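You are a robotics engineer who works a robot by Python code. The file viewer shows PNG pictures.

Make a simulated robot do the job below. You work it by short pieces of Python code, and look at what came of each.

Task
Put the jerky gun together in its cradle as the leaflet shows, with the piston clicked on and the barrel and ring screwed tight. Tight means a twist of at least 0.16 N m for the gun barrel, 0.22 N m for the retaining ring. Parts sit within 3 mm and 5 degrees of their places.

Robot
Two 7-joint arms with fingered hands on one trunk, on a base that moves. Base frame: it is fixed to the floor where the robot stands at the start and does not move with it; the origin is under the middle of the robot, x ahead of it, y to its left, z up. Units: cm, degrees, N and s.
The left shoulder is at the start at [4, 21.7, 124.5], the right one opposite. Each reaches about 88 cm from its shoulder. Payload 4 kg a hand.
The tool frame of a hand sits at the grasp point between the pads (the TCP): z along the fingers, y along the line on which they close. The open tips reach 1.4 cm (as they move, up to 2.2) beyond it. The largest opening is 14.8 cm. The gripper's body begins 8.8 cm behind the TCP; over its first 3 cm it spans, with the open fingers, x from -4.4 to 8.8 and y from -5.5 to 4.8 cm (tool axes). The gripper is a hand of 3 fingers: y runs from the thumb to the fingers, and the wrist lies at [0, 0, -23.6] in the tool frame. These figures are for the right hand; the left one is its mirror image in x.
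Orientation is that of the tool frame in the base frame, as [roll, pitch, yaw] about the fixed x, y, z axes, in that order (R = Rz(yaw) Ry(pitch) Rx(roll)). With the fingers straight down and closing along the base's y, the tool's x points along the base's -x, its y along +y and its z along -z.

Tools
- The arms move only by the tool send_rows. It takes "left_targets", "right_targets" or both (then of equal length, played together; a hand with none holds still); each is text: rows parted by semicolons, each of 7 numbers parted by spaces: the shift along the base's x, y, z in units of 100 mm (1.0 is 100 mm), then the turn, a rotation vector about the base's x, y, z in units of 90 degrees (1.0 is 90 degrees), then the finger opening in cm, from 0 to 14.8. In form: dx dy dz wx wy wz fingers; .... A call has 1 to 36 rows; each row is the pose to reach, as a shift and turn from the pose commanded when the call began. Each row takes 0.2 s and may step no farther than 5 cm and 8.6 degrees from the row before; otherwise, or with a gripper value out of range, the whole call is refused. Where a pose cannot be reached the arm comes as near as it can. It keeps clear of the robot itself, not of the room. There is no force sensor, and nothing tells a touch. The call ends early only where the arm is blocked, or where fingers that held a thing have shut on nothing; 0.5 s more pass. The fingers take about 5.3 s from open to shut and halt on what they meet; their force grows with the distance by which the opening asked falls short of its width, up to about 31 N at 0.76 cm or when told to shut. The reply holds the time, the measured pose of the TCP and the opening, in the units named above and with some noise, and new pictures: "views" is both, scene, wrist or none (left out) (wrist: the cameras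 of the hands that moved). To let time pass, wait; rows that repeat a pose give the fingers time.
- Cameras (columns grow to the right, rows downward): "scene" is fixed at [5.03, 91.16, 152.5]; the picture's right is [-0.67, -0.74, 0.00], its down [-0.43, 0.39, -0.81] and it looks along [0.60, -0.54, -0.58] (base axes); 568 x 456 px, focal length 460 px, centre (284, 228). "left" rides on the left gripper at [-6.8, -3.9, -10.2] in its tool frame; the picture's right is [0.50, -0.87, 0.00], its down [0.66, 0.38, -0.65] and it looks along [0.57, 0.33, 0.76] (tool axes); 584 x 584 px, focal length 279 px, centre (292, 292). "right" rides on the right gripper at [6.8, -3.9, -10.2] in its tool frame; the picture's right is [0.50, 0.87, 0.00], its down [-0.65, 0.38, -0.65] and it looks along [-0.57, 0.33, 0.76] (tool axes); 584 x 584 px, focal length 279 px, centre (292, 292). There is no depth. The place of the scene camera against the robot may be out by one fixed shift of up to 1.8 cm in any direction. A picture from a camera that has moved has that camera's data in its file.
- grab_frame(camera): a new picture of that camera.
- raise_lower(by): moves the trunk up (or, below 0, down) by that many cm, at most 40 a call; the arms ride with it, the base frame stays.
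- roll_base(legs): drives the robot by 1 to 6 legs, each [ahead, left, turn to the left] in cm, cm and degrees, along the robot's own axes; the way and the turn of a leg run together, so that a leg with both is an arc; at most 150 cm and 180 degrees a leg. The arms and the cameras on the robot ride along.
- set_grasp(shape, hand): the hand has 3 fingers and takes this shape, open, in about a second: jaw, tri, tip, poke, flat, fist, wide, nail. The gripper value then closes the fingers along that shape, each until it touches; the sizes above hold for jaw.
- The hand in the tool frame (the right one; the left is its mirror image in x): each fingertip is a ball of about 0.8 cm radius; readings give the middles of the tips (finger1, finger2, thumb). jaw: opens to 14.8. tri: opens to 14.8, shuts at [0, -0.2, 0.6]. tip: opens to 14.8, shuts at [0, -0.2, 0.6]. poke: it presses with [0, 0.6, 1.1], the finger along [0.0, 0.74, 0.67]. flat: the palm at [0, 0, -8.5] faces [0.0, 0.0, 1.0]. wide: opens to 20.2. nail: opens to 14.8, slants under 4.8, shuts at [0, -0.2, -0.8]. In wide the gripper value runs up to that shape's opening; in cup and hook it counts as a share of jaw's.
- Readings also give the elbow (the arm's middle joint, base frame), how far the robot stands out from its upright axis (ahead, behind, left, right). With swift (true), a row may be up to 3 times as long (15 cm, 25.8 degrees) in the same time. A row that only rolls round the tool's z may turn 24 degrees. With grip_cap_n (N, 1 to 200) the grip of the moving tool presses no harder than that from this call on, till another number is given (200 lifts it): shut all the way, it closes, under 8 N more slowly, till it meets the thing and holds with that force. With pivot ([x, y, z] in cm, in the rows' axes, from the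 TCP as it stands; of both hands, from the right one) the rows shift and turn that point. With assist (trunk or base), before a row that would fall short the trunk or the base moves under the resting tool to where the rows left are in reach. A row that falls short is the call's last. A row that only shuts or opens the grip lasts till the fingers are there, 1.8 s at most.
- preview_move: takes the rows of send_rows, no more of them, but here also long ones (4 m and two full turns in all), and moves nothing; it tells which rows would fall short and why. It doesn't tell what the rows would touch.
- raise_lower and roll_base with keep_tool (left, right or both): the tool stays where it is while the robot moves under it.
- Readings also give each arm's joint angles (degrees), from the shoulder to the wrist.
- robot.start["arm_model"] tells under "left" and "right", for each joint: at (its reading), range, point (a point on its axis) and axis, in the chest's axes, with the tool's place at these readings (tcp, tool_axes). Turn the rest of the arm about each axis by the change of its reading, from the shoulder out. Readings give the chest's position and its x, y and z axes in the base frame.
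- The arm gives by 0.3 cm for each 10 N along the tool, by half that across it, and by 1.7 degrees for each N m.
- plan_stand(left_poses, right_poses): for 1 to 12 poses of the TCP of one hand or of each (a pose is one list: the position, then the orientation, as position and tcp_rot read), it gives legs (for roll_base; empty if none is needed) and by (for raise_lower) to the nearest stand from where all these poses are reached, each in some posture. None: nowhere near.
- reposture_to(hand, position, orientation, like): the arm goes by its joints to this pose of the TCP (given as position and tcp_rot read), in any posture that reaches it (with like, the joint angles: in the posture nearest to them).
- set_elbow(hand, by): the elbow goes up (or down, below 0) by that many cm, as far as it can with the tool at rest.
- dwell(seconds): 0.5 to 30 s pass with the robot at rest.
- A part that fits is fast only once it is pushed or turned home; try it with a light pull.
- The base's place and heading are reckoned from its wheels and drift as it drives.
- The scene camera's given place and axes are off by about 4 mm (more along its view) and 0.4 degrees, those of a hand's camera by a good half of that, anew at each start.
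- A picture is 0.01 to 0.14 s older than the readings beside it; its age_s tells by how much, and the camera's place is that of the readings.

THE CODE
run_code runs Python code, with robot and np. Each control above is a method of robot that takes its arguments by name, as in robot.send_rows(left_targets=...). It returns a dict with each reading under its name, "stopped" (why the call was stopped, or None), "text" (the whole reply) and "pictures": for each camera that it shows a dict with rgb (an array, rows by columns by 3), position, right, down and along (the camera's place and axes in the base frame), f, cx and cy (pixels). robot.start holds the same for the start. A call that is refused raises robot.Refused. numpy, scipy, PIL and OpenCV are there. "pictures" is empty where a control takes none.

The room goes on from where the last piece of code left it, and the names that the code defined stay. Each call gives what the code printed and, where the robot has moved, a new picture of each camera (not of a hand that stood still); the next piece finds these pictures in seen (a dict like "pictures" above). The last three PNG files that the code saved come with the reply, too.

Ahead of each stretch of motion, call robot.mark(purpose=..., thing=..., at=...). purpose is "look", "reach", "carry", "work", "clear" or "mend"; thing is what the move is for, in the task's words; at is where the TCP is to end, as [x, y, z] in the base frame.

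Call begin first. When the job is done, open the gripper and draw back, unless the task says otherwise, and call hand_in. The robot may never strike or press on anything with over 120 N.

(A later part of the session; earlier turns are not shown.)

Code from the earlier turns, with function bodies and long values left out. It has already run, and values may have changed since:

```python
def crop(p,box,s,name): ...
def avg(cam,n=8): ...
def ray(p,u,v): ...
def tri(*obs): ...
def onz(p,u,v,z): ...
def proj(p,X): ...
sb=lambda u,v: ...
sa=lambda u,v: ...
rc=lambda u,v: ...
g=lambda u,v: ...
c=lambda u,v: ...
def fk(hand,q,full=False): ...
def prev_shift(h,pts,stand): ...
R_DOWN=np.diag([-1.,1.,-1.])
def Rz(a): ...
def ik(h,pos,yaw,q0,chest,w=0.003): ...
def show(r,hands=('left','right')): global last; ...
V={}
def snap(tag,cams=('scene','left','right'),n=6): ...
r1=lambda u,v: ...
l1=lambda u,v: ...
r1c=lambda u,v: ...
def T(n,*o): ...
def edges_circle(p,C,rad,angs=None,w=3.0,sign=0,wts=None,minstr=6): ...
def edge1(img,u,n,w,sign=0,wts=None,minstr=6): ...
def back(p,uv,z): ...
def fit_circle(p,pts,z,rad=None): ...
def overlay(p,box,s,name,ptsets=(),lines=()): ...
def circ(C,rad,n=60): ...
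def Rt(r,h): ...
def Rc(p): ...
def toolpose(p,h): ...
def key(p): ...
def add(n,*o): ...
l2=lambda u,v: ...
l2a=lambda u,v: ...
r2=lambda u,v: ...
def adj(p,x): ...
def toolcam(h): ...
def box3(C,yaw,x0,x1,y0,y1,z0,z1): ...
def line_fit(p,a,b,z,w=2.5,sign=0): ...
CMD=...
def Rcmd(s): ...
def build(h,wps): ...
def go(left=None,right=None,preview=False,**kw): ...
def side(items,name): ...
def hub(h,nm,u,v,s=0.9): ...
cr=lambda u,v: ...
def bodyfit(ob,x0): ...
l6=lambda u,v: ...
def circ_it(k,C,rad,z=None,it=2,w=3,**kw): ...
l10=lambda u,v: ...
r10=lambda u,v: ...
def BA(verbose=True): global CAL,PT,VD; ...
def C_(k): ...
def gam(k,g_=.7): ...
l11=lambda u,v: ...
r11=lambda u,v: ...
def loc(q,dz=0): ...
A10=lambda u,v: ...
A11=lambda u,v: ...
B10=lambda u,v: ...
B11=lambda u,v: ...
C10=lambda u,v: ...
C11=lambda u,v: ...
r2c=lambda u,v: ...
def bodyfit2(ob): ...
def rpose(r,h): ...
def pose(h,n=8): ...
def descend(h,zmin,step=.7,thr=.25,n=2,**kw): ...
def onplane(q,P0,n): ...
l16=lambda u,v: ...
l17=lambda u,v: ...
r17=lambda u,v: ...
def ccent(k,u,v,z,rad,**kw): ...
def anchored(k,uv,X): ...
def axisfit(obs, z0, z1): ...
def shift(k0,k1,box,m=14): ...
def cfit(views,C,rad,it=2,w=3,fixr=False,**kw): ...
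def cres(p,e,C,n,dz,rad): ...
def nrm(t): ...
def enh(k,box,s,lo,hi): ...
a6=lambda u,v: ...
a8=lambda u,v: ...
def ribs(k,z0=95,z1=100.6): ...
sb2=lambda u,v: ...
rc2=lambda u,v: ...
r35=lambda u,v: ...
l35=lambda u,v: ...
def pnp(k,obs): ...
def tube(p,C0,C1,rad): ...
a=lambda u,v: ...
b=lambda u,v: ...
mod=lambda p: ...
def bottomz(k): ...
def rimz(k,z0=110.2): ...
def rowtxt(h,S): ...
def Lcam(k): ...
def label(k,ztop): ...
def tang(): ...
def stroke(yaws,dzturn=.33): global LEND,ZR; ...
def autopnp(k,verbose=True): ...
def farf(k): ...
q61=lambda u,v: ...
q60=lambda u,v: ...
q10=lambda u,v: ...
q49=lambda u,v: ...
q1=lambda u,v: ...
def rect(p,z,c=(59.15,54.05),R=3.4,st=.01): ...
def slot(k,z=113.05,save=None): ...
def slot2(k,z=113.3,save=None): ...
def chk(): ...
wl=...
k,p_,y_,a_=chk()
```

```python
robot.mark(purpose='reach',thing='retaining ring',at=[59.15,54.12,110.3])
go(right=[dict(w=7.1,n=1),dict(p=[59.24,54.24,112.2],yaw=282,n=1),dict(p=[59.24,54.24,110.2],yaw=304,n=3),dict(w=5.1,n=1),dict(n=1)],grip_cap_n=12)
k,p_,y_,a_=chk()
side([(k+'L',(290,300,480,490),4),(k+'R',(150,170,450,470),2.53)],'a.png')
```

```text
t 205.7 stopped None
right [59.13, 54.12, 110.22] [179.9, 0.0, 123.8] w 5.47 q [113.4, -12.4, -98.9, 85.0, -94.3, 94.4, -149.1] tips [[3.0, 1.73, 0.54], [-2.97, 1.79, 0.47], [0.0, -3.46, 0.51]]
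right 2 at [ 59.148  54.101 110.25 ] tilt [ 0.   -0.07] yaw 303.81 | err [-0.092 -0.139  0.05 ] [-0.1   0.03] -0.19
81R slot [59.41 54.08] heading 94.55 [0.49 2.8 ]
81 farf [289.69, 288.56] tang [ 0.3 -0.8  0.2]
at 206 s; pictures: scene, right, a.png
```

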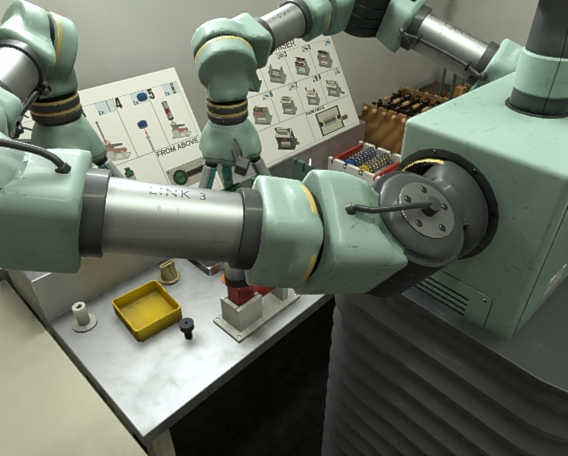

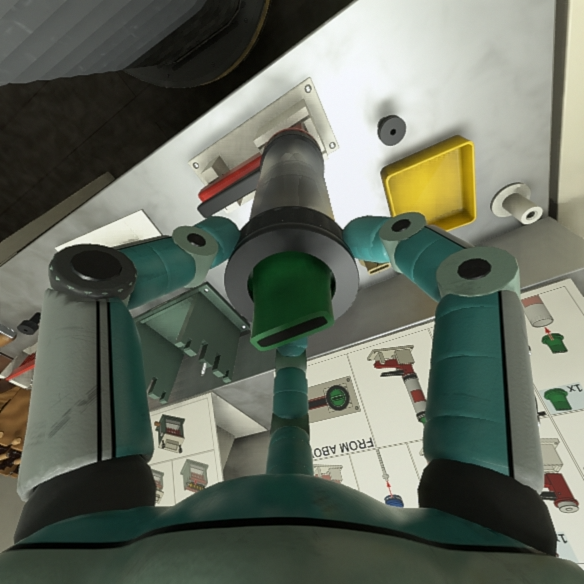

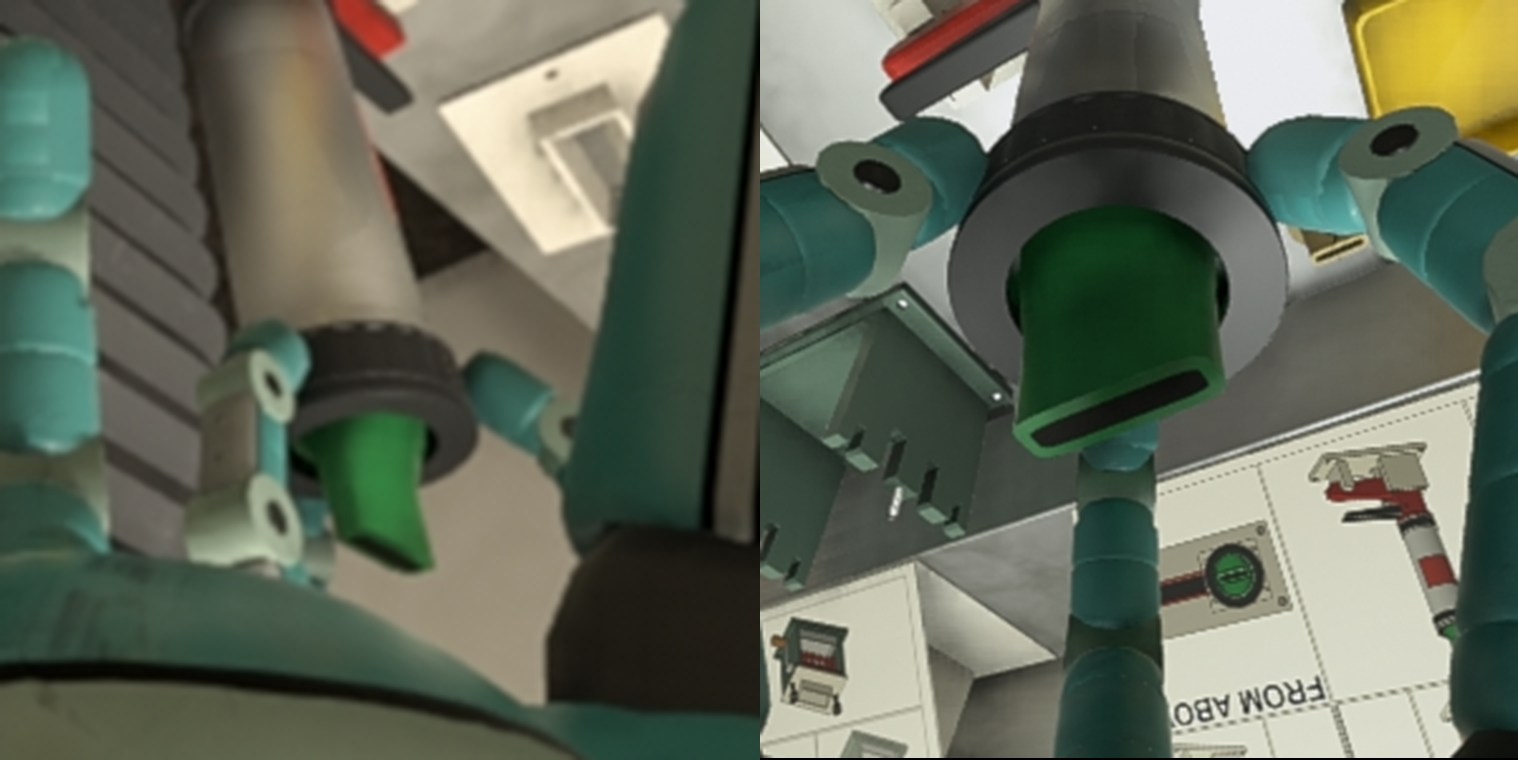

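```python
robot.mark(purpose='work',thing='retaining ring',at=[59.15,54.12,109.95])
go(right=[dict(z=110.1,yaw=292,n=1),dict(p=[59.25,54.18,109.85],yaw=-16,n=19)],grip_cap_n=9)
k,p_,y_,a_=chk()
print('ring shift L',shift('77L',k+'L',(362,376,392,404),6),'nozzle',shift('77L',k+'L',(368,425,402,447),6))
side([('77L',(330,350,440,460),5),(k+'L',(330,350,440,460),5),(k+'R',(150,170,450,470),1.83)],'a.png')
```

```text
t 210.3 stopped None
right [59.16, 54.02, 110.05] [-179.8, 0.2, 164.0] w 5.43 q [98.8, -12.3, -82.7, 85.0, -122.3, 118.6, 164.0] tips [[3.0, 1.73, 0.54], [-3.1, 1.72, 0.49], [-0.03, -3.41, 0.61]]
right 2 at [ 59.145  54.089 109.956] tilt [-0.22 -0.14] yaw -15.98 | err [-0.105 -0.091  0.106] [-0.32 -0.04] 0.02
82R slot [59.1 54.2] heading 94.31 [0.48 2.74]
82 farf [290.23, 288.44] tang [ 0.3  1.3 -0.3]
ring shift L (0.18, -3.08, 0.99) nozzle (0.11, -0.31, 0.9)
at 210 s; pictures: scene, right, a.png
```

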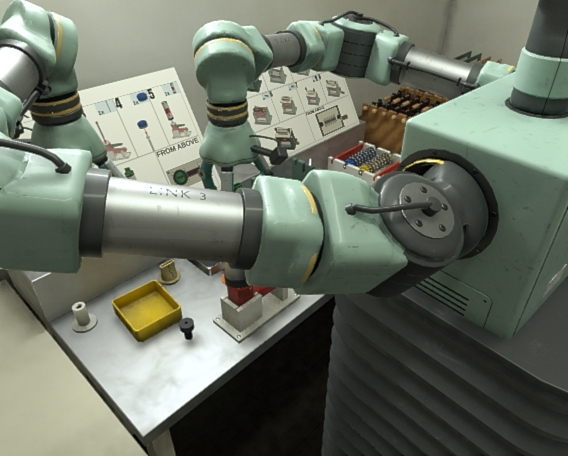

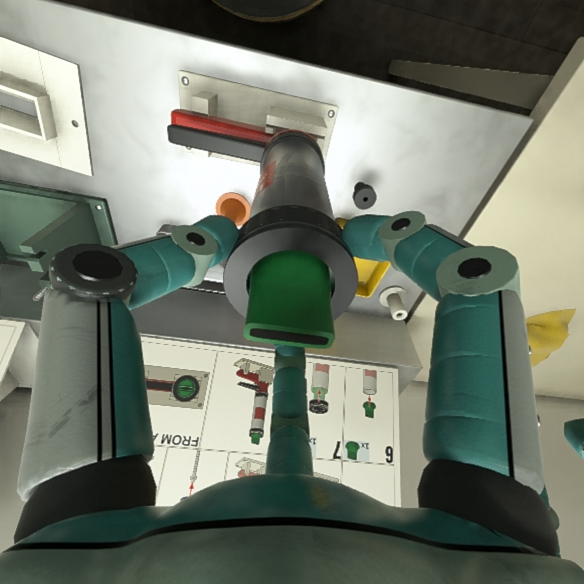

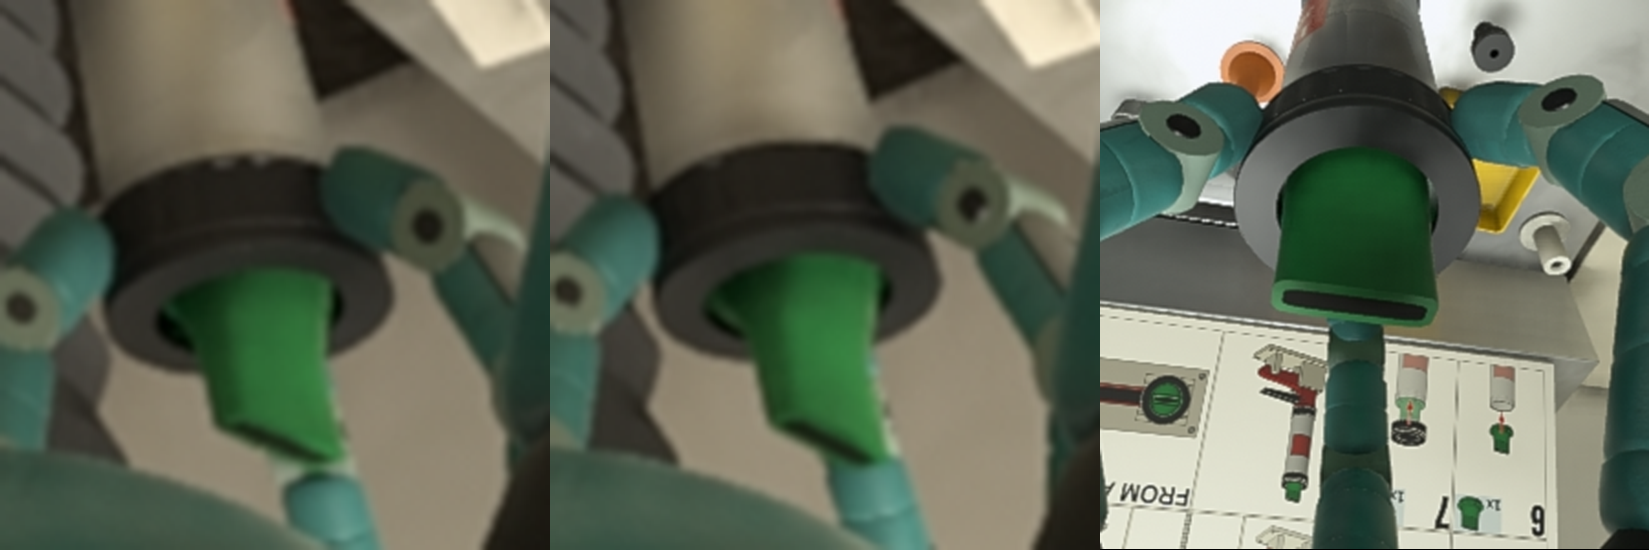

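```python
go(right=[dict(w=7.1,n=1),dict(p=[59.24,54.24,109.9],yaw=304,n=14),dict(w=5.1,n=1),dict(n=1)])
k,p_,y_,a0=chk()
def rstroke(yaws,a0):
    for yw in yaws:
        dy=CMD['right']['yaw']-yw
        go(right=[dict(d=[0,-.04*dy/360,-.32*dy/360],yaw=yw,n=int(np.ceil(dy/12)))])
        k,p_,y_,a_=chk()
        if y_-yw>.42 or farf(k+'R')[0]>292.3 or a_ is None or abs(a_-a0)>1.3: print('check');break
    return k
k=rstroke([244,196,148,112,76,40,4],94.5)
side([('82L',(330,350,440,460),5),(k+'L',(330,350,440,460),5),(k+'R',(150,170,450,470),1.83)],'a.png')
```

```text
t 215.9 stopped None
right [59.16, 54.04, 110.08] [179.8, 0.2, 123.8] w 5.4 q [113.0, -12.4, -98.9, 85.2, -94.8, 94.3, -148.7] tips [[3.0, 1.66, 0.58], [-3.03, 1.8, 0.6], [-0.03, -3.41, 0.61]]
right 2 at [ 59.142  54.134 110.074] tilt [-0.09 -0.22] yaw 303.80 | err [-0.098 -0.106  0.174] [-0.19 -0.12] -0.20
83R slot [59.35 54.21] heading 94.20 [0.49 2.81]
83 farf [289.24, 288.05] tang [-0.7 -0.4 -0.3]
t 217.5 stopped None
right [59.19, 54.07, 110.03] [179.9, 0.0, 64.2] w 5.44 q [111.4, -12.1, -97.3, 85.2, -97.5, 96.5, -89.3] tips [[3.0, 1.66, 0.58], [-2.98, 1.69, 0.46], [-0.03, -3.41, 0.61]]
right 2 at [ 59.182  54.162 109.909] tilt [-0.01 -0.08] yaw 244.15 | err [-0.058 -0.072  0.062] [-0.11  0.02] 0.15
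84R slot [59.24 54.35] heading 93.80 [0.51 2.7 ]
84 farf [290.03, 289.28] tang [-0.7  0.7 -0.3]
t 218.8 stopped None
right [59.11, 54.07, 109.87] [-180.0, 0.1, 16.0] w 5.44 q [110.4, -12.0, -96.3, 85.1, -99.0, 97.9, -41.6] tips [[3.0, 1.66, 0.58], [-2.98, 1.69, 0.46], [-0.01, -3.54, 0.61]]
right 2 at [ 59.146  54.1   109.867] tilt [-0.07  0.12] yaw 196.07 | err [-0.094 -0.128  0.063] [-0.17  0.22] 0.07
85R slot [59.16 54.03] heading 94.39 [0.5  2.76]
85 farf [290.29, 288.72] tang [-0.7  0.7  0. ]
t 220.2 stopped None
right [59.09, 54.04, 109.85] [179.9, 0.1, -31.9] w 5.44 q [108.7, -11.8, -94.2, 85.2, -102.1, 100.7, 5.8] tips [[3.0, 1.66, 0.58], [-2.98, 1.69, 0.46], [-0.01, -3.54, 0.61]]
right 2 at [ 59.12   54.073 109.842] tilt [-0.02  0.19] yaw 148.14 | err [-0.12 -0.15  0.08] [-0.12  0.29] 0.14
86R slot [59.02 54.04] heading 94.24 [0.47 2.79]
86 farf [290.59, 290.8] tang [-0.7  0.7  0. ]
t 221.3 stopped None
right [59.15, 54.06, 109.85] [179.9, 0.0, -68.0] w 5.44 q [106.7, -11.7, -92.0, 85.2, -105.8, 103.8, 41.3] tips [[3.0, 1.66, 0.58], [-2.98, 1.69, 0.46], [-0.01, -3.54, 0.61]]
right 2 at [ 59.102  54.094 109.883] tilt [0.01 0.18] yaw 112.00 | err [-0.138 -0.124  0.153] [-0.09  0.28] -0.00
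87R slot [58.8  54.19] heading 93.86 [0.5  2.82]
87 farf [289.71, 290.21] tang [-0.7  0.7  0. ]
t 222.5 stopped None
right [59.13, 53.95, 109.71] [179.9, 0.0, -103.9] w 5.44 q [105.2, -11.5, -90.4, 85.4, -108.7, 106.2, 76.8] tips [[3.0, 1.66, 0.58], [-2.98, 1.69, 0.46], [-0.01, -3.54, 0.61]]
right 2 at [ 59.08   54.028 109.812] tilt [0.04 0.11] yaw 76.07 | err [-0.16  -0.187  0.114] [-0.06  0.21] 0.07
88R slot [58.86 54.3 ] heading 94.06 [0.52 2.82]
88 farf [289.63, 289.24] tang [-0.7  0.7  0. ]
t 223.7 stopped None
right [59.01, 54.04, 109.74] [-180.0, -0.1, -140.0] w 5.44 q [102.9, -11.6, -87.8, 85.5, -113.3, 110.2, 111.7] tips [[3.0, 1.66, 0.58], [-2.98, 1.69, 0.46], [-0.01, -3.54, 0.61]]
right 2 at [ 59.039  54.078 109.763] tilt [-0.01  0.06] yaw 39.98 | err [-0.201 -0.133  0.097] [-0.11  0.16] -0.02
89R slot [59.04 54.26] heading 94.11 [0.52 2.79]
89 farf [289.08, 289.19] tang [-0.7  0.7  0. ]
t 224.8 stopped None
right [58.96, 54.07, 109.7] [179.9, 0.2, -176.1] w 5.44 q [100.6, -11.7, -85.3, 85.8, -117.8, 113.8, 146.6] tips [[3.0, 1.66, 0.58], [-3.08, 1.74, 0.52], [-0.01, -3.54, 0.61]]
right 2 at [ 59.008  54.065 109.667] tilt [ 0.18 -0.21] yaw 3.93 | err [-0.232 -0.141  0.034] [ 0.08 -0.11] -0.07
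90R slot [59.01 54.11] heading 94.46 [0.49 2.74]
90 farf [288.98, 286.09] tang [-0.7  0.8  0. ]
at 225 s; pictures: scene, right, a.png
```

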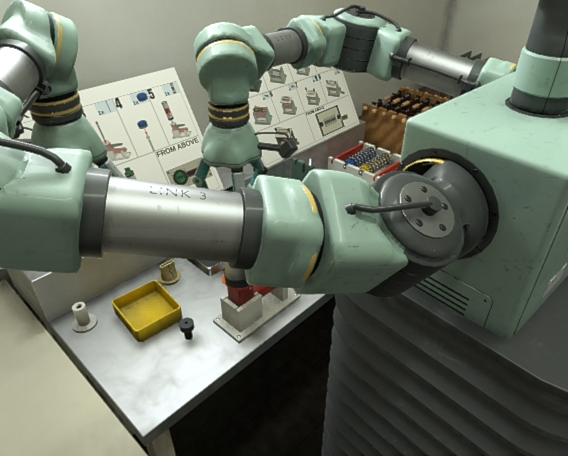

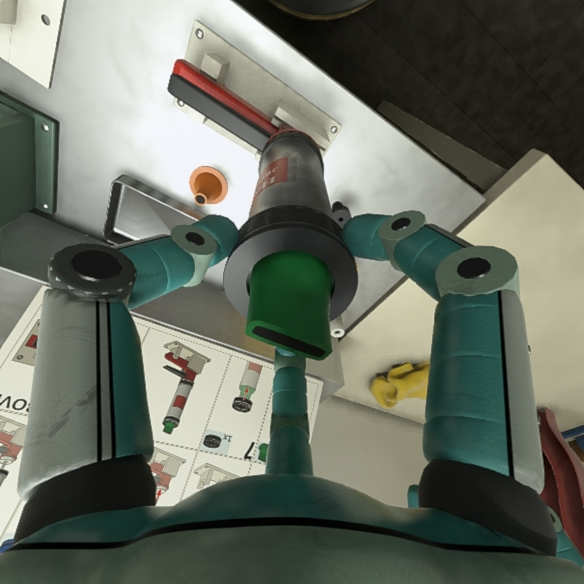

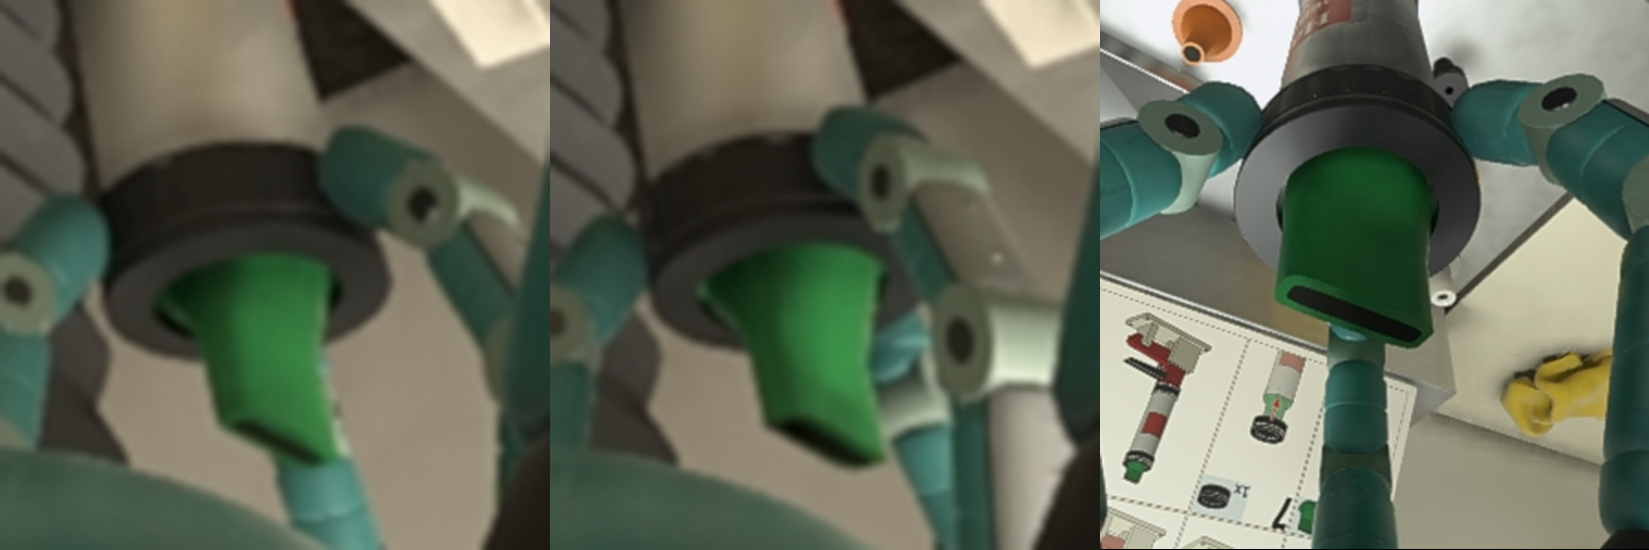

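```python
go(right=[dict(w=7.1,n=1),dict(p=[59.26,54.24,109.62],yaw=304,n=13),dict(w=5.1,n=1),dict(n=1)])
k,p_,y_,a0=chk();k0=k
k=rstroke(list(range(274,3,-30)),94.2)
side([(k0+'L',(330,350,440,460),5),(k+'L',(330,350,440,460),5),(k+'R',(150,170,450,470),1.83)],'a.png')
```

```text
t 230.2 stopped None
right [59.2, 54.05, 109.6] [-180.0, 0.1, 124.0] w 5.48 q [113.1, -12.5, -99.5, 85.0, -94.2, 93.7, -149.1] tips [[3.0, 1.66, 0.58], [-2.98, 1.72, 0.49], [0.0, -3.42, 0.58]]
right 2 at [ 59.267  54.138 109.671] tilt [-0.18 -0.05] yaw 304.08 | err [ 0.007 -0.102  0.051] [-0.28  0.05] 0.08
91R slot [59.48 54.2 ] heading 94.47 [0.5 2.8]
91 farf [288.92, 287.98] tang [-0.7  0.3  0.2]
t 231.4 stopped None
right [59.2, 54.04, 109.58] [179.9, 0.1, 94.1] w 5.48 q [111.8, -12.2, -98.1, 85.3, -96.6, 95.4, -119.0] tips [[3.0, 1.66, 0.58], [-3.05, 1.8, 0.41], [0.0, -3.42, 0.58]]
right 2 at [ 59.196  54.09  109.614] tilt [-0.1 -0.1] yaw 274.10 | err [-0.064 -0.147  0.021] [-0.2  0. ] 0.10
92R slot [59.26 54.12] heading 93.89 [0.5  2.78]
92 farf [289.66, 288.28] tang [-0.7 -0.2  0.2]
t 232.5 stopped None
right [59.16, 54.07, 109.57] [179.8, -0.2, 64.1] w 5.48 q [111.3, -12.1, -97.6, 85.5, -97.5, 95.9, -88.8] tips [[2.98, 1.7, 0.7], [-3.06, 1.67, 0.61], [0.0, -3.42, 0.58]]
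right 2 at [ 59.2    54.115 109.613] tilt [ 0.11 -0.29] yaw 244.04 | err [-0.06  -0.118  0.046] [ 0.01 -0.19] 0.04
93R slot [59.25 54.04] heading 94.02 [0.52 2.77]
93 farf [288.66, 288.41] tang [0.  1.7 0.2]
t 233.7 stopped None
right [59.17, 54.09, 109.73] [179.9, 0.2, 33.9] w 5.5 q [110.8, -12.2, -97.1, 85.1, -98.2, 97.0, -59.2] tips [[2.96, 1.83, 0.49], [-3.06, 1.67, 0.61], [0.0, -3.42, 0.58]]
right 2 at [ 59.124  54.148 109.703] tilt [-0.19  0.1 ] yaw 213.91 | err [-0.136 -0.082  0.163] [-0.29  0.2 ] -0.09
94R slot [59. 54.] heading 94.09 [0.51 2.79]
94 farf [288.8, 288.39] tang [2.  1.7 0.2]
t 234.8 stopped None
right [59.22, 54.06, 109.69] [180.0, 0.1, 3.9] w 5.5 q [110.1, -12.1, -96.4, 85.1, -99.3, 97.9, -29.4] tips [[3.02, 1.7, 0.52], [-3.06, 1.68, 0.47], [0.0, -3.42, 0.58]]
right 2 at [ 59.252  54.138 109.59 ] tilt [-0.07  0.1 ] yaw 183.89 | err [-0.008 -0.088  0.077] [-0.17  0.2 ] -0.11
95R slot [59.28 54.18] heading 94.28 [0.49 2.74]
95 farf [289.59, 288.34] tang [-0.3  1.5  0.2]
t 235.9 stopped None
right [59.19, 54.06, 109.68] [-180.0, 0.0, -26.1] w 5.48 q [108.3, -11.8, -94.5, 85.5, -102.6, 100.3, 0.6] tips [[3.02, 1.7, 0.52], [-2.96, 1.66, 0.46], [0.0, -3.42, 0.58]]
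right 2 at [ 59.206  54.145 109.618] tilt [0.02 0.02] yaw 153.95 | err [-0.054 -0.078  0.131] [-0.08  0.12] -0.05
96R slot [59.13 54.15] heading 93.96 [0.48 2.8 ]
96 farf [290.64, 290.21] tang [-0.3  1.   0.2]
t 237.0 stopped None
right [59.23, 54.09, 109.49] [179.9, 0.0, -55.4] w 5.49 q [107.3, -11.8, -93.5, 85.3, -104.3, 101.8, 29.4] tips [[3.14, 1.51, 0.52], [-2.78, 2.09, 0.46], [-0.04, -3.49, 0.63]]
right 2 at [ 59.201  54.107 109.536] tilt [0.   0.11] yaw 124.59 | err [-0.059 -0.113  0.076] [-0.1   0.21] 0.59
97R slot [59.05 54.12] heading 93.27 [0.5  2.81]
97 farf [294.69, 293.35] tang [-4.  -6.6 -0.5]
check
at 237 s; pictures: scene, right, a.png
```

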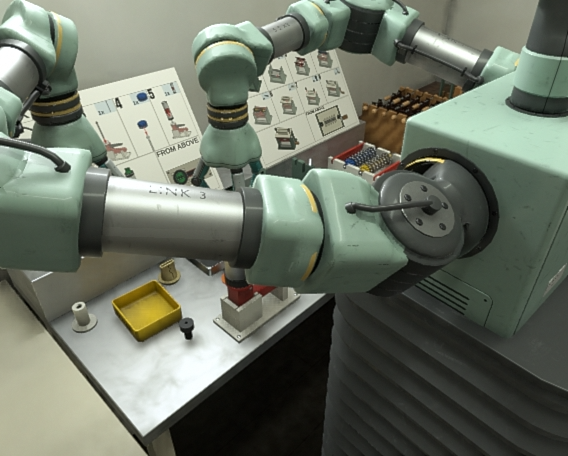

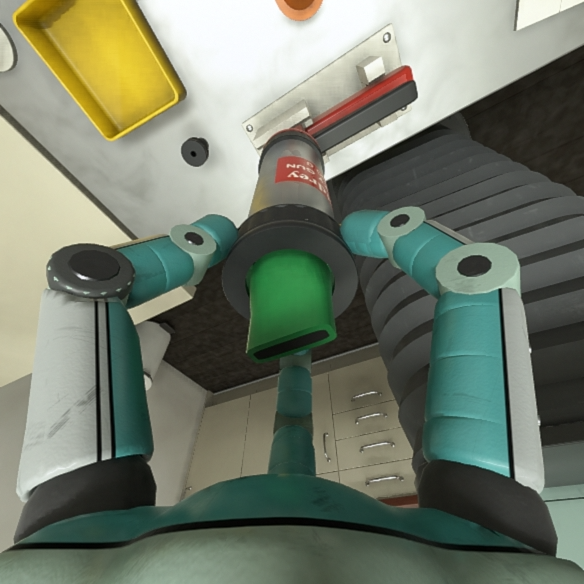

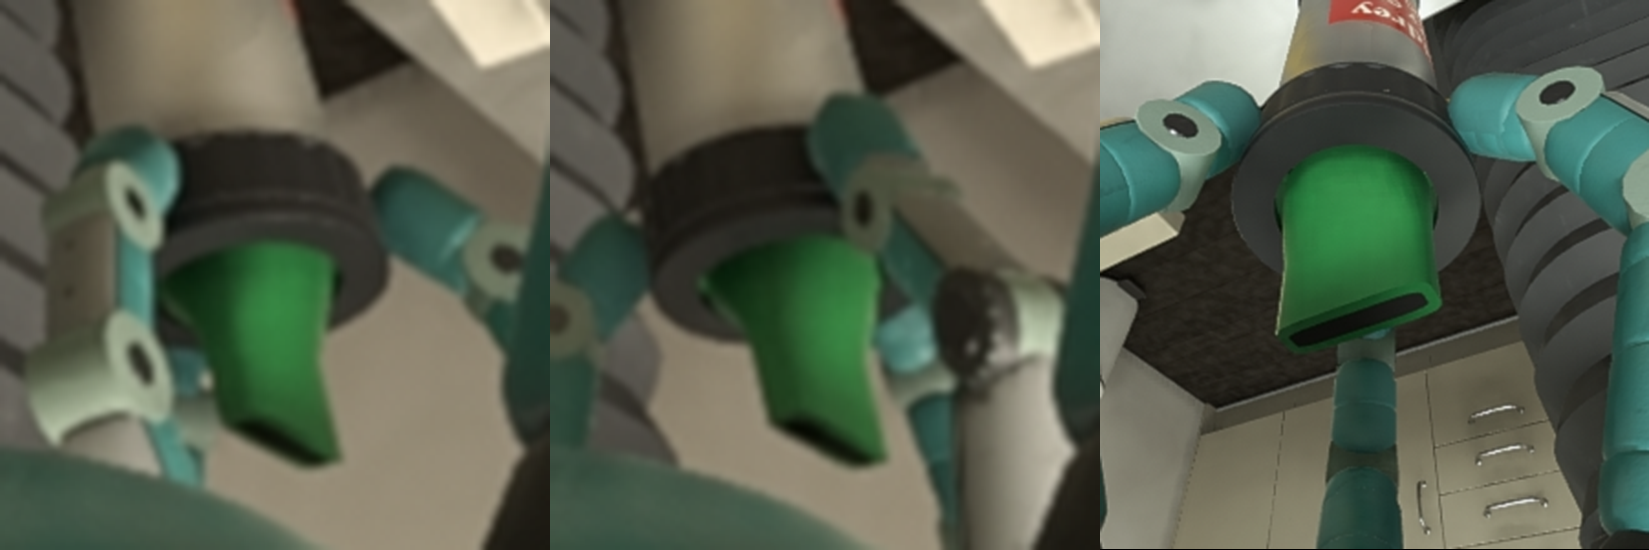

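```python
for kk,c in[('95R',184),('96R',154),('97R',124),('86R',148),('87R',112)]:
    r=autopnp(kk,False);print('lag',round(r[2]-c,2),farf(kk));slot2(kk)
print(label('96',109.27),label('97',109.27))
for i in range(52,66):
    if f'{i}R' in V:
        p_,R_=toolpose(V[f'{i}R'],'right');Ry=R_@R_DOWN.T;print(i,p_.round(1),round(np.degrees(np.arctan2(Ry[1,0],Ry[0,0]))%360,2),farf(f'{i}R'))
print(last['text'])
I=[gam(V[k]['rgb']) if False else (255*(V[k]['rgb']/255)**.5) for k in('95R','96R','97R')]
W=np.concatenate([i[195:250,215:365] for i in I],0);crop(W,(0,0,150,165),7,'a.png')
```

```text
95R pnp [ 0.05  0.06  0.08 -0.23  0.04  0.09] [ 0.4  0.4 -0.   0.2  0.1  0.3  0.1 -0.4 -0.4 -0.1]
95R [ 59.21  54.09 109.51] [-0.33  0.23] yaw 183.84
lag -0.16 [289.59, 288.34]
95R slot [59.2  54.05] heading 93.99 [0.49 2.75]
96R pnp [ 0.11  0.04  0.07 -0.14  0.12  0.15] [ 0.1  0.3 -0.2  0.1  0.1 -0.1  0.2 -0.2]
96R [ 59.13  54.08 109.55] [-0.17  0.17] yaw 153.96
lag -0.04 [290.64, 290.21]
96R slot [59.07 54.02] heading 93.66 [0.48 2.8 ]
97R pnp [ 0.09 -0.05  0.1  -0.03  0.1   0.13] [-0.2  0.2  0.  -0.2  0.4 -0.2]
97R [ 59.1   54.04 109.48] [-0.07  0.24] yaw 124.55
lag 0.55 [294.69, 293.35]
97R slot [59.1  53.99] heading 93.07 [0.49 2.76]
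86R pnp [ 0.07  0.02  0.09 -0.13  0.08  0.1 ] [-0.1  0.1 -0.1 -0.   0.4 -0.1]
86R [ 59.05  54.02 109.79] [-0.14  0.38] yaw 148.16
lag 0.16 [290.59, 290.8]
86R slot [58.97 53.96] heading 94.07 [0.47 2.77]
87R pnp [ 0.08 -0.08  0.06  0.02  0.11  0.06] [ 1.7  0.5 -0.8  0.1 -0.3 -0.3 -0.2 -0.6]
87R [ 59.01  54.03 109.81] [-0.05  0.34] yaw 112.02
lag 0.02 [289.71, 290.21]
87R slot [58.86 54.02] heading 93.82 [0.5  2.78]
[('R', 'start', 336.5), ('R', 'end', 350.5)] [('R', 'start', 320.1), ('R', 'end', 350.6)]
52 [ 59.2  54.2 107.4] 114.08 [290.14, 290.72]
53 [ 59.3  54.2 107.4] 64.12 [289.64, 289.13]
54 [ 59.1  54.2 107.3] 24.17 [289.3, 289.15]
55 [ 59.2  54.2 107.2] 344.04 [288.78, 288.13]
56 [ 59.3  54.2 107.2] 303.8 [288.68, 288.12]
57 [ 59.3  54.3 107.1] 272.01 [290.68, 289.5]
58 [ 59.1  54.3 107.1] 240.05 [291.21, 289.45]
59 [ 59.1  54.2 107.2] 207.85 [290.77, 289.18]
60 [ 59.3  54.1 107.2] 176.44 [294.24, 290.72]
61 [ 59.2  54.2 107.2] 163.09 [294.38, 291.27]
62 [ 59.4  54.2 112.4] 162.26 [290.24, 290.55]
63 [69.9 38.2 88.9] 178.47 [288.61, 288.82]
64 [69.9 38.2 86.6] 178.44 [289.57, 289.23]
65 [69.9 38.2 86.4] 178.46 [289.4, 289.65]
clock: 237.0
left_position: [65.95, 75.15, 113.98]
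left_tcp_rot: [180.0, 0.0, -101.0]
left_width: 6.36
left_shape: jaw
left_fingertips: [[-3.48, 2.0, 0.58], [3.42, 1.98, 0.6], [0.02, -4.04, 0.6]]
left_joint angles: [122.0, 62.3, -109.5, 102.7, -113.8, 117.9, -12.0]
left_elbow: [42.22, 90.02, 134.31]
right_position: [59.23, 54.09, 109.49]
right_tcp_rot: [179.9, 0.0, -55.4]
right_width: 5.49
right_shape: jaw
right_fingertips: [[3.14, 1.51, 0.52], [-2.78, 2.09, 0.46], [-0.04, -3.49, 0.63]]
right_joint angles: [107.3, -11.8, -93.5, 85.3, -104.3, 101.8, 29.4]
right_elbow: [58.4, 26.01, 134.76]
right joints allow a turn about the tool's z of: [170.0, -200.0]
trunk travel left (down, up): [-41.7, 8.9]
robot x, y, heading: [21.23, 37.22, -0.3]
stands out: [52.5, 27.6, 60.4, 27.9]
chest position: [21.46, 37.46, 124.64]
chest axes: [[1.0, -0.0025, -0.0043], [0.0025, 1.0, -0.0023], [0.0043, 0.0023, 1.0]]
at 237 s; pictures: a.png
```

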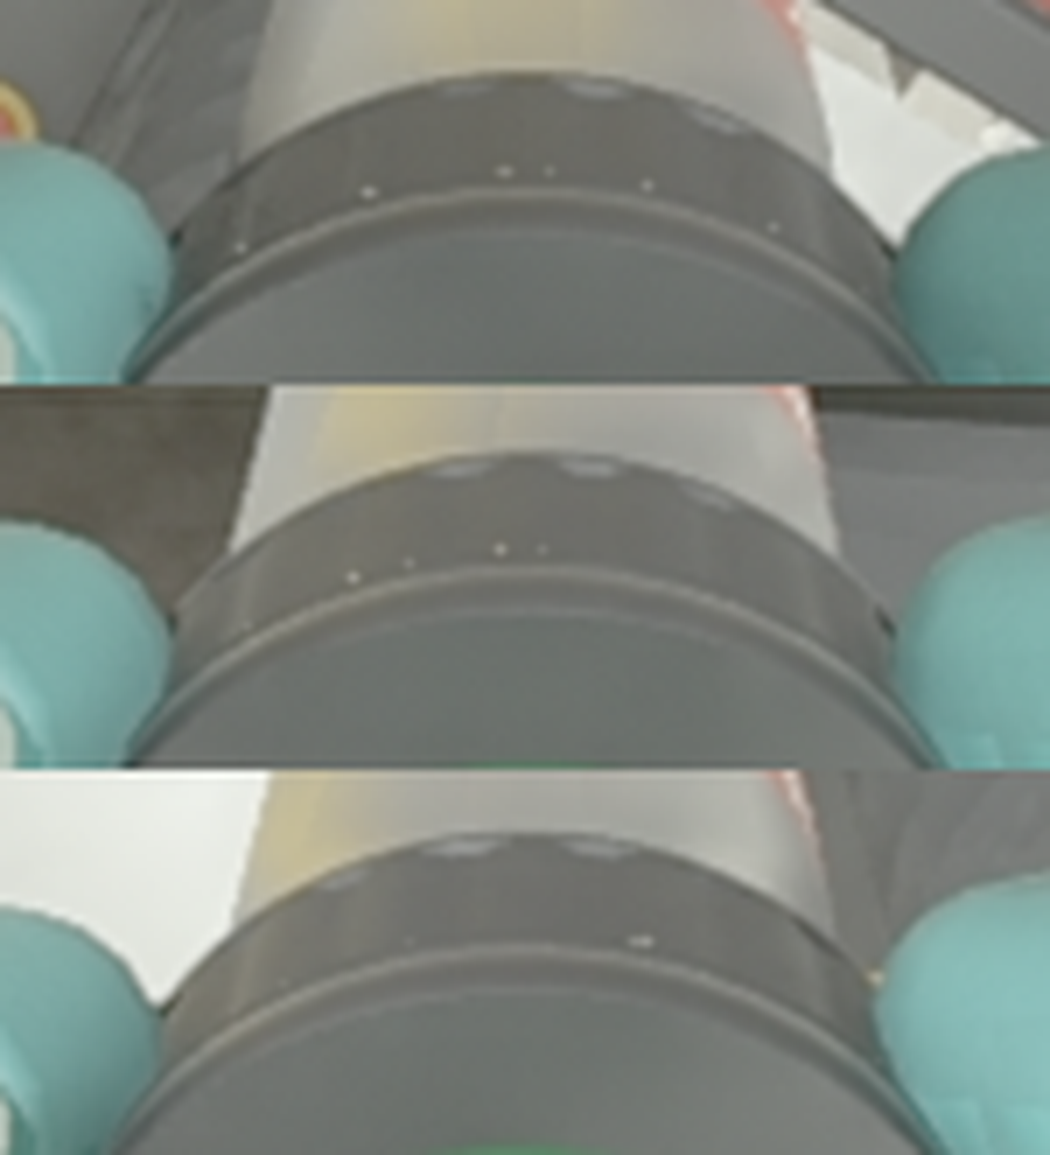

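```python
go(right=[dict(w=4.8,n=1),dict(yaw=119,n=3)],grip_cap_n=13)
k,p_,y_,a_=chk();r=autopnp(k+'R',False);print('lag',r[2]-119);slot2(k+'R');print(label(k,109.27))
I=[(255*(V[kk]['rgb']/255)**.5) for kk in('96R','97R',k+'R')]
W=np.concatenate([i[195:250,215:365] for i in I],0);crop(W,(0,0,150,165),7,'a.png')
```

```text
t 238.2 stopped None
right [59.21, 54.08, 109.49] [-180.0, 0.0, -59.7] w 5.48 q [107.2, -11.8, -93.3, 85.4, -104.5, 102.1, 33.7] tips [[2.99, 1.48, 0.49], [-2.93, 1.94, 0.48], [-0.04, -3.49, 0.63]]
right 2 at [ 59.174  54.062 109.507] tilt [0.   0.06] yaw 120.31 | err [-0.086 -0.158  0.047] [-0.1   0.16] 1.31
98R slot [59.08 54.11] heading 93.01 [0.5 2.8]
98 farf [292.37, 292.01] tang [-3.4 -3.2 -0.5]
98R pnp [ 0.06 -0.04  0.09 -0.03  0.07  0.05] [-0.1 -0.2 -0.1  0.3  0.1 -0.1  0.3 -0.2]
98R [ 59.07  54.   109.43] [-0.06  0.18] yaw 120.33
lag 1.3259244893204851
98R slot [59.12 54.  ] heading 92.95 [0.49 2.75]
[('R', 'start', 293.4), ('R', 'end', 295.4), ('R', 'start', 318.4), ('R', 'end', 351.4)]
at 238 s; pictures: scene, right, a.png
```

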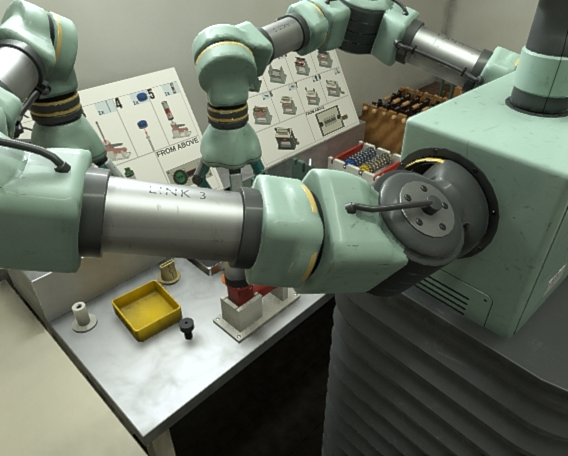

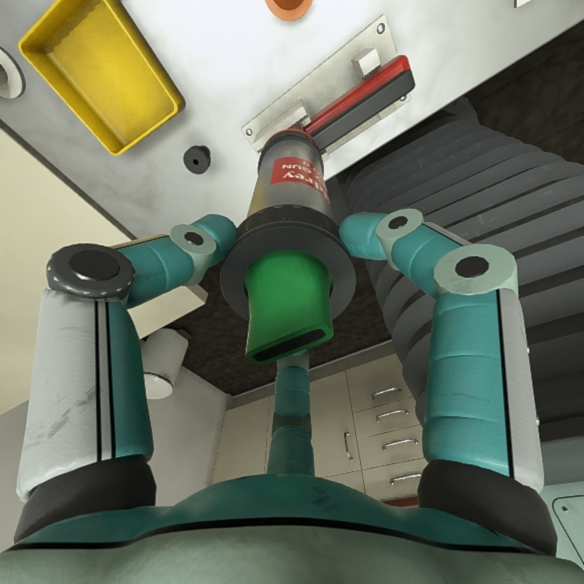

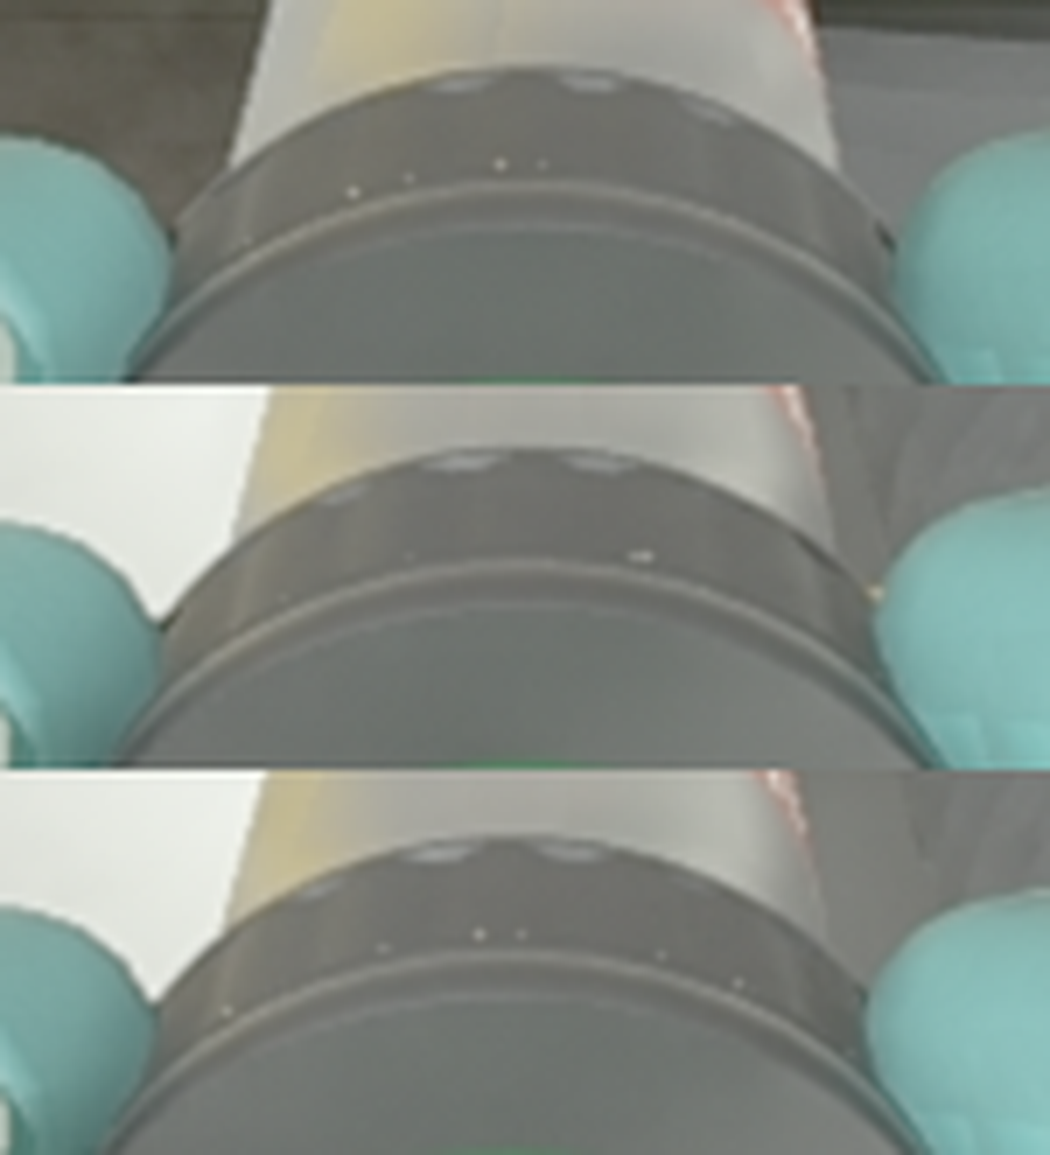

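```python
robot.mark(purpose='clear',thing='retaining ring',at=[59.2,54.1,109.5])
go(right=[dict(w=7.4,n=1)])
k,p_,y_,a_=chk();r=autopnp(k+'R',False);print('lag',r[2]-119);slot2(k+'R');print(label(k,109.27))
I=[(255*(V[kk]['rgb']/255)**.5) for kk in('97R','98R',k+'R')]
W=np.concatenate([i[195:250,215:365] for i in I],0);crop(W,(0,0,150,165),7,'a.png')
side([(k+'L',(270,190,480,490),3.5),(k+'R',(220,0,440,370),2.8)],'b.png')
```

```text
t 239.5 stopped None
right [59.22, 54.07, 109.47] [179.9, 0.0, -60.9] w 7.33 q [107.1, -11.8, -93.3, 85.3, -104.6, 102.2, 34.7] tips [[3.77, 2.23, 0.64], [-3.72, 2.23, 0.52], [0.05, -4.53, 0.6]]
right 2 at [ 59.213  54.105 109.473] tilt [-0.09  0.11] yaw 119.20 | err [-0.047 -0.115  0.013] [-0.19  0.21] 0.20
99R slot [59.2  54.14] heading 93.47 [0.5  2.79]
99 farf [290.05, 290.39] tang [ 0.9 -0.6  0.8]
99R pnp [ 0.1  -0.02  0.1  -0.07  0.09  0.2 ] [-0.3  0.   0.2  0.3  0.2 -0.   0.2 -0.3]
99R [ 59.09  54.06 109.4 ] [-0.26  0.28] yaw 119.22
lag 0.21743477628405117
99R slot [59.18 54.01] heading 93.28 [0.49 2.75]
[('R', 'start', 319.6), ('R', 'end', 352.1)]
at 240 s; pictures: scene, right, a.png, b.png
```

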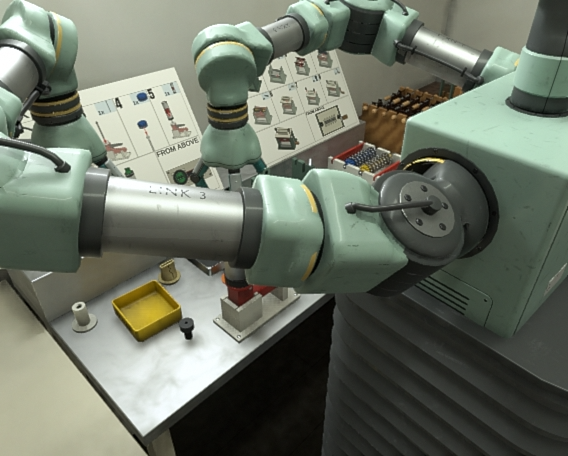

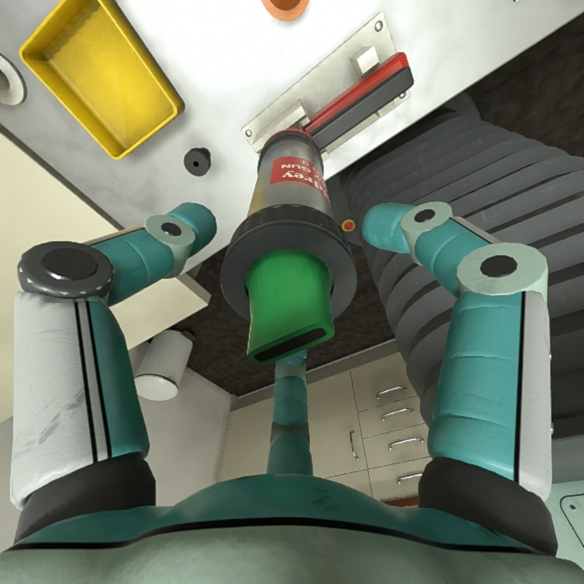

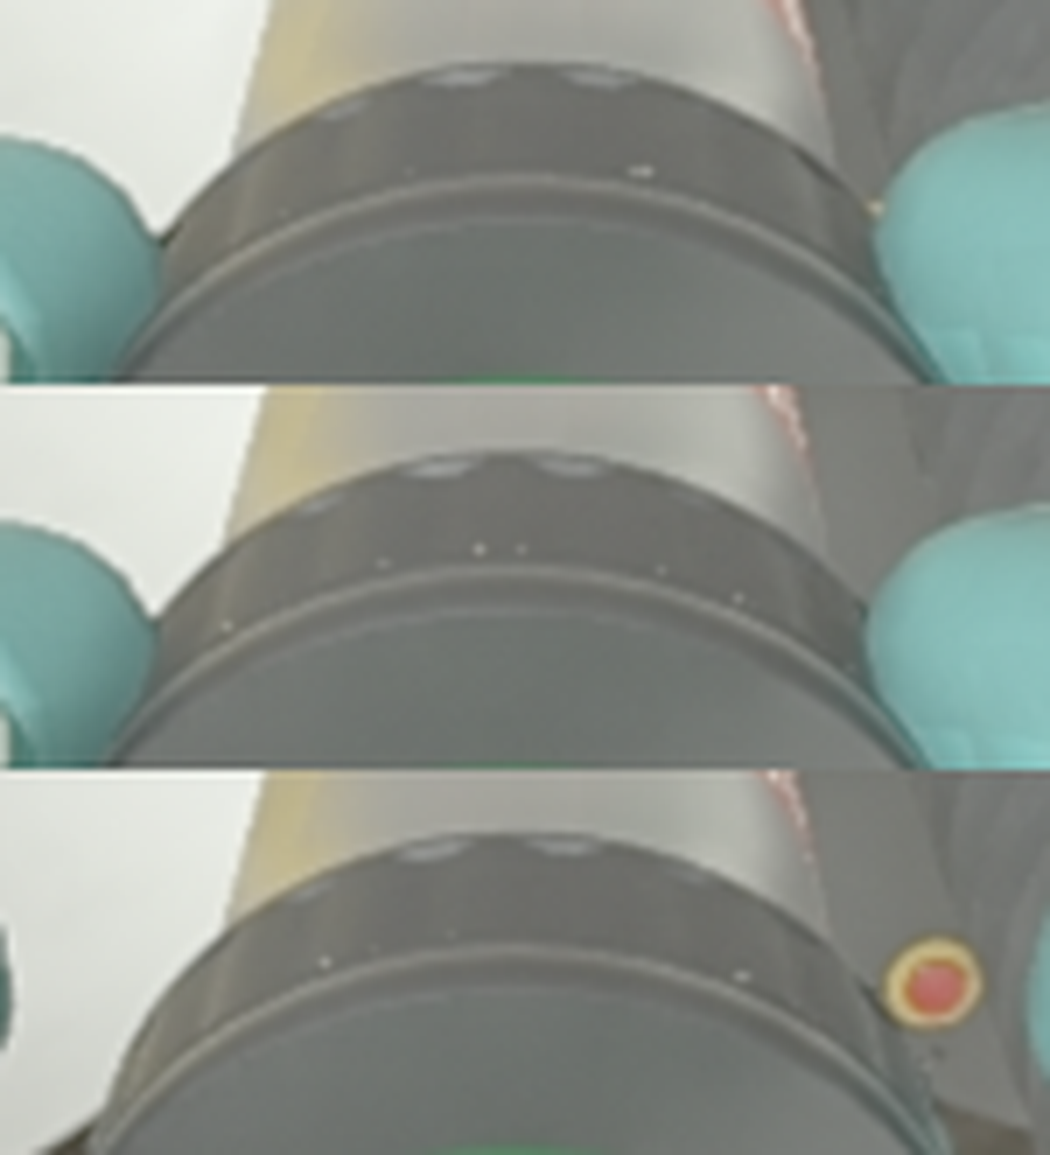

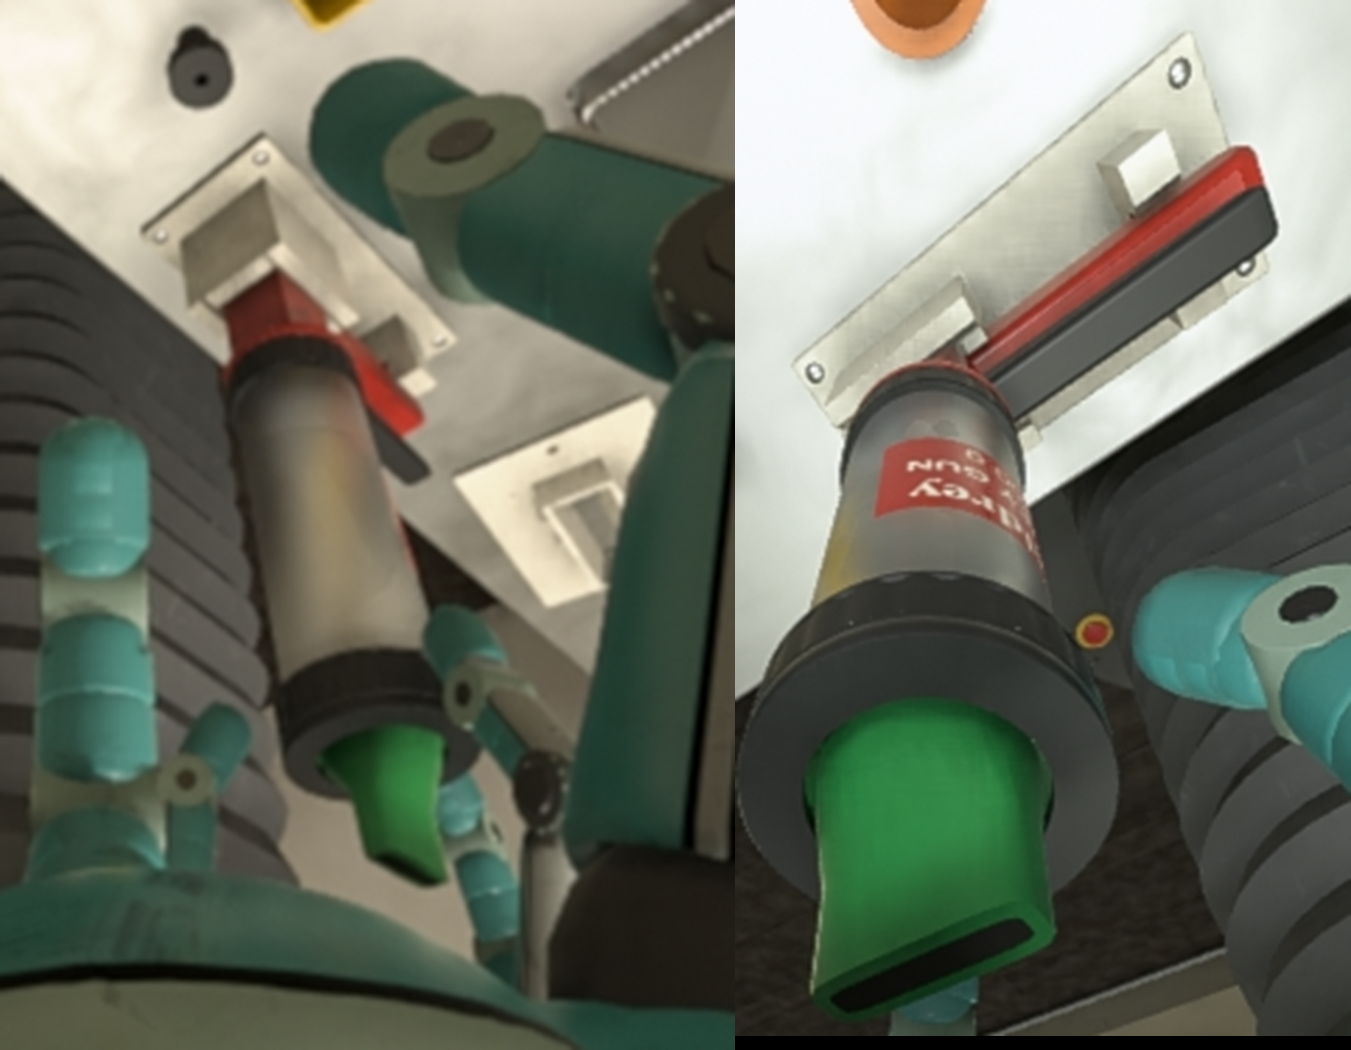

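```python
robot.mark(purpose='clear',thing='jerky gun',at=[58,38,122])
wl=[dict(z=112.5,n=1),dict(z=116.5,w=8,n=1),dict(p=[59.1,52.5,120],n=1),dict(p=[58,38,122],n=4)]
go(right=wl,preview=True)
go(right=wl)
snap('100');autopnp('100R');slot2('100R')
side([('100L',(270,190,480,490),3),('100R',(120,0,480,584),1.54)],'a.png')
print('body vs earlier',shift('61L','100L',(325,262,375,300),5),'cradle',shift('61L','100L',(312,228,365,262),5))
```

```text
7 rows every row is in reach
right fingertips at the last pose, as now bent (base frame): [[57.9, 33.4, 121.5], [54.1, 40.1, 121.6], [61.8, 40.0, 121.5]]
t 241.5 stopped None
right [57.79, 38.01, 122.03] [179.9, 0.0, -60.9] w 7.94 q [119.9, 13.3, -85.8, 104.5, -96.6, 113.5, 26.4] tips [[4.19, 2.41, 0.64], [-4.12, 2.44, 0.63], [0.0, -4.83, 0.58]]
['screwA', 'screwB', 'screwC', 'screwD', 'knob', 'orange']
100R pnp [ 0.04 -0.01  0.09 -0.03 -0.01  0.18] [-2.  -1.6  0.3  0.   0.5  0.2  0.4  0.4  0.4  0.4  0.3  0.3]
100R [ 57.9   37.93 121.83] [-0.14  0.31] yaw 119.13
100R no slot
body vs earlier (0.02, -0.29, 0.99) cradle (-0.25, -0.28, 0.99)
at 242 s; pictures: scene, right, a.png
```

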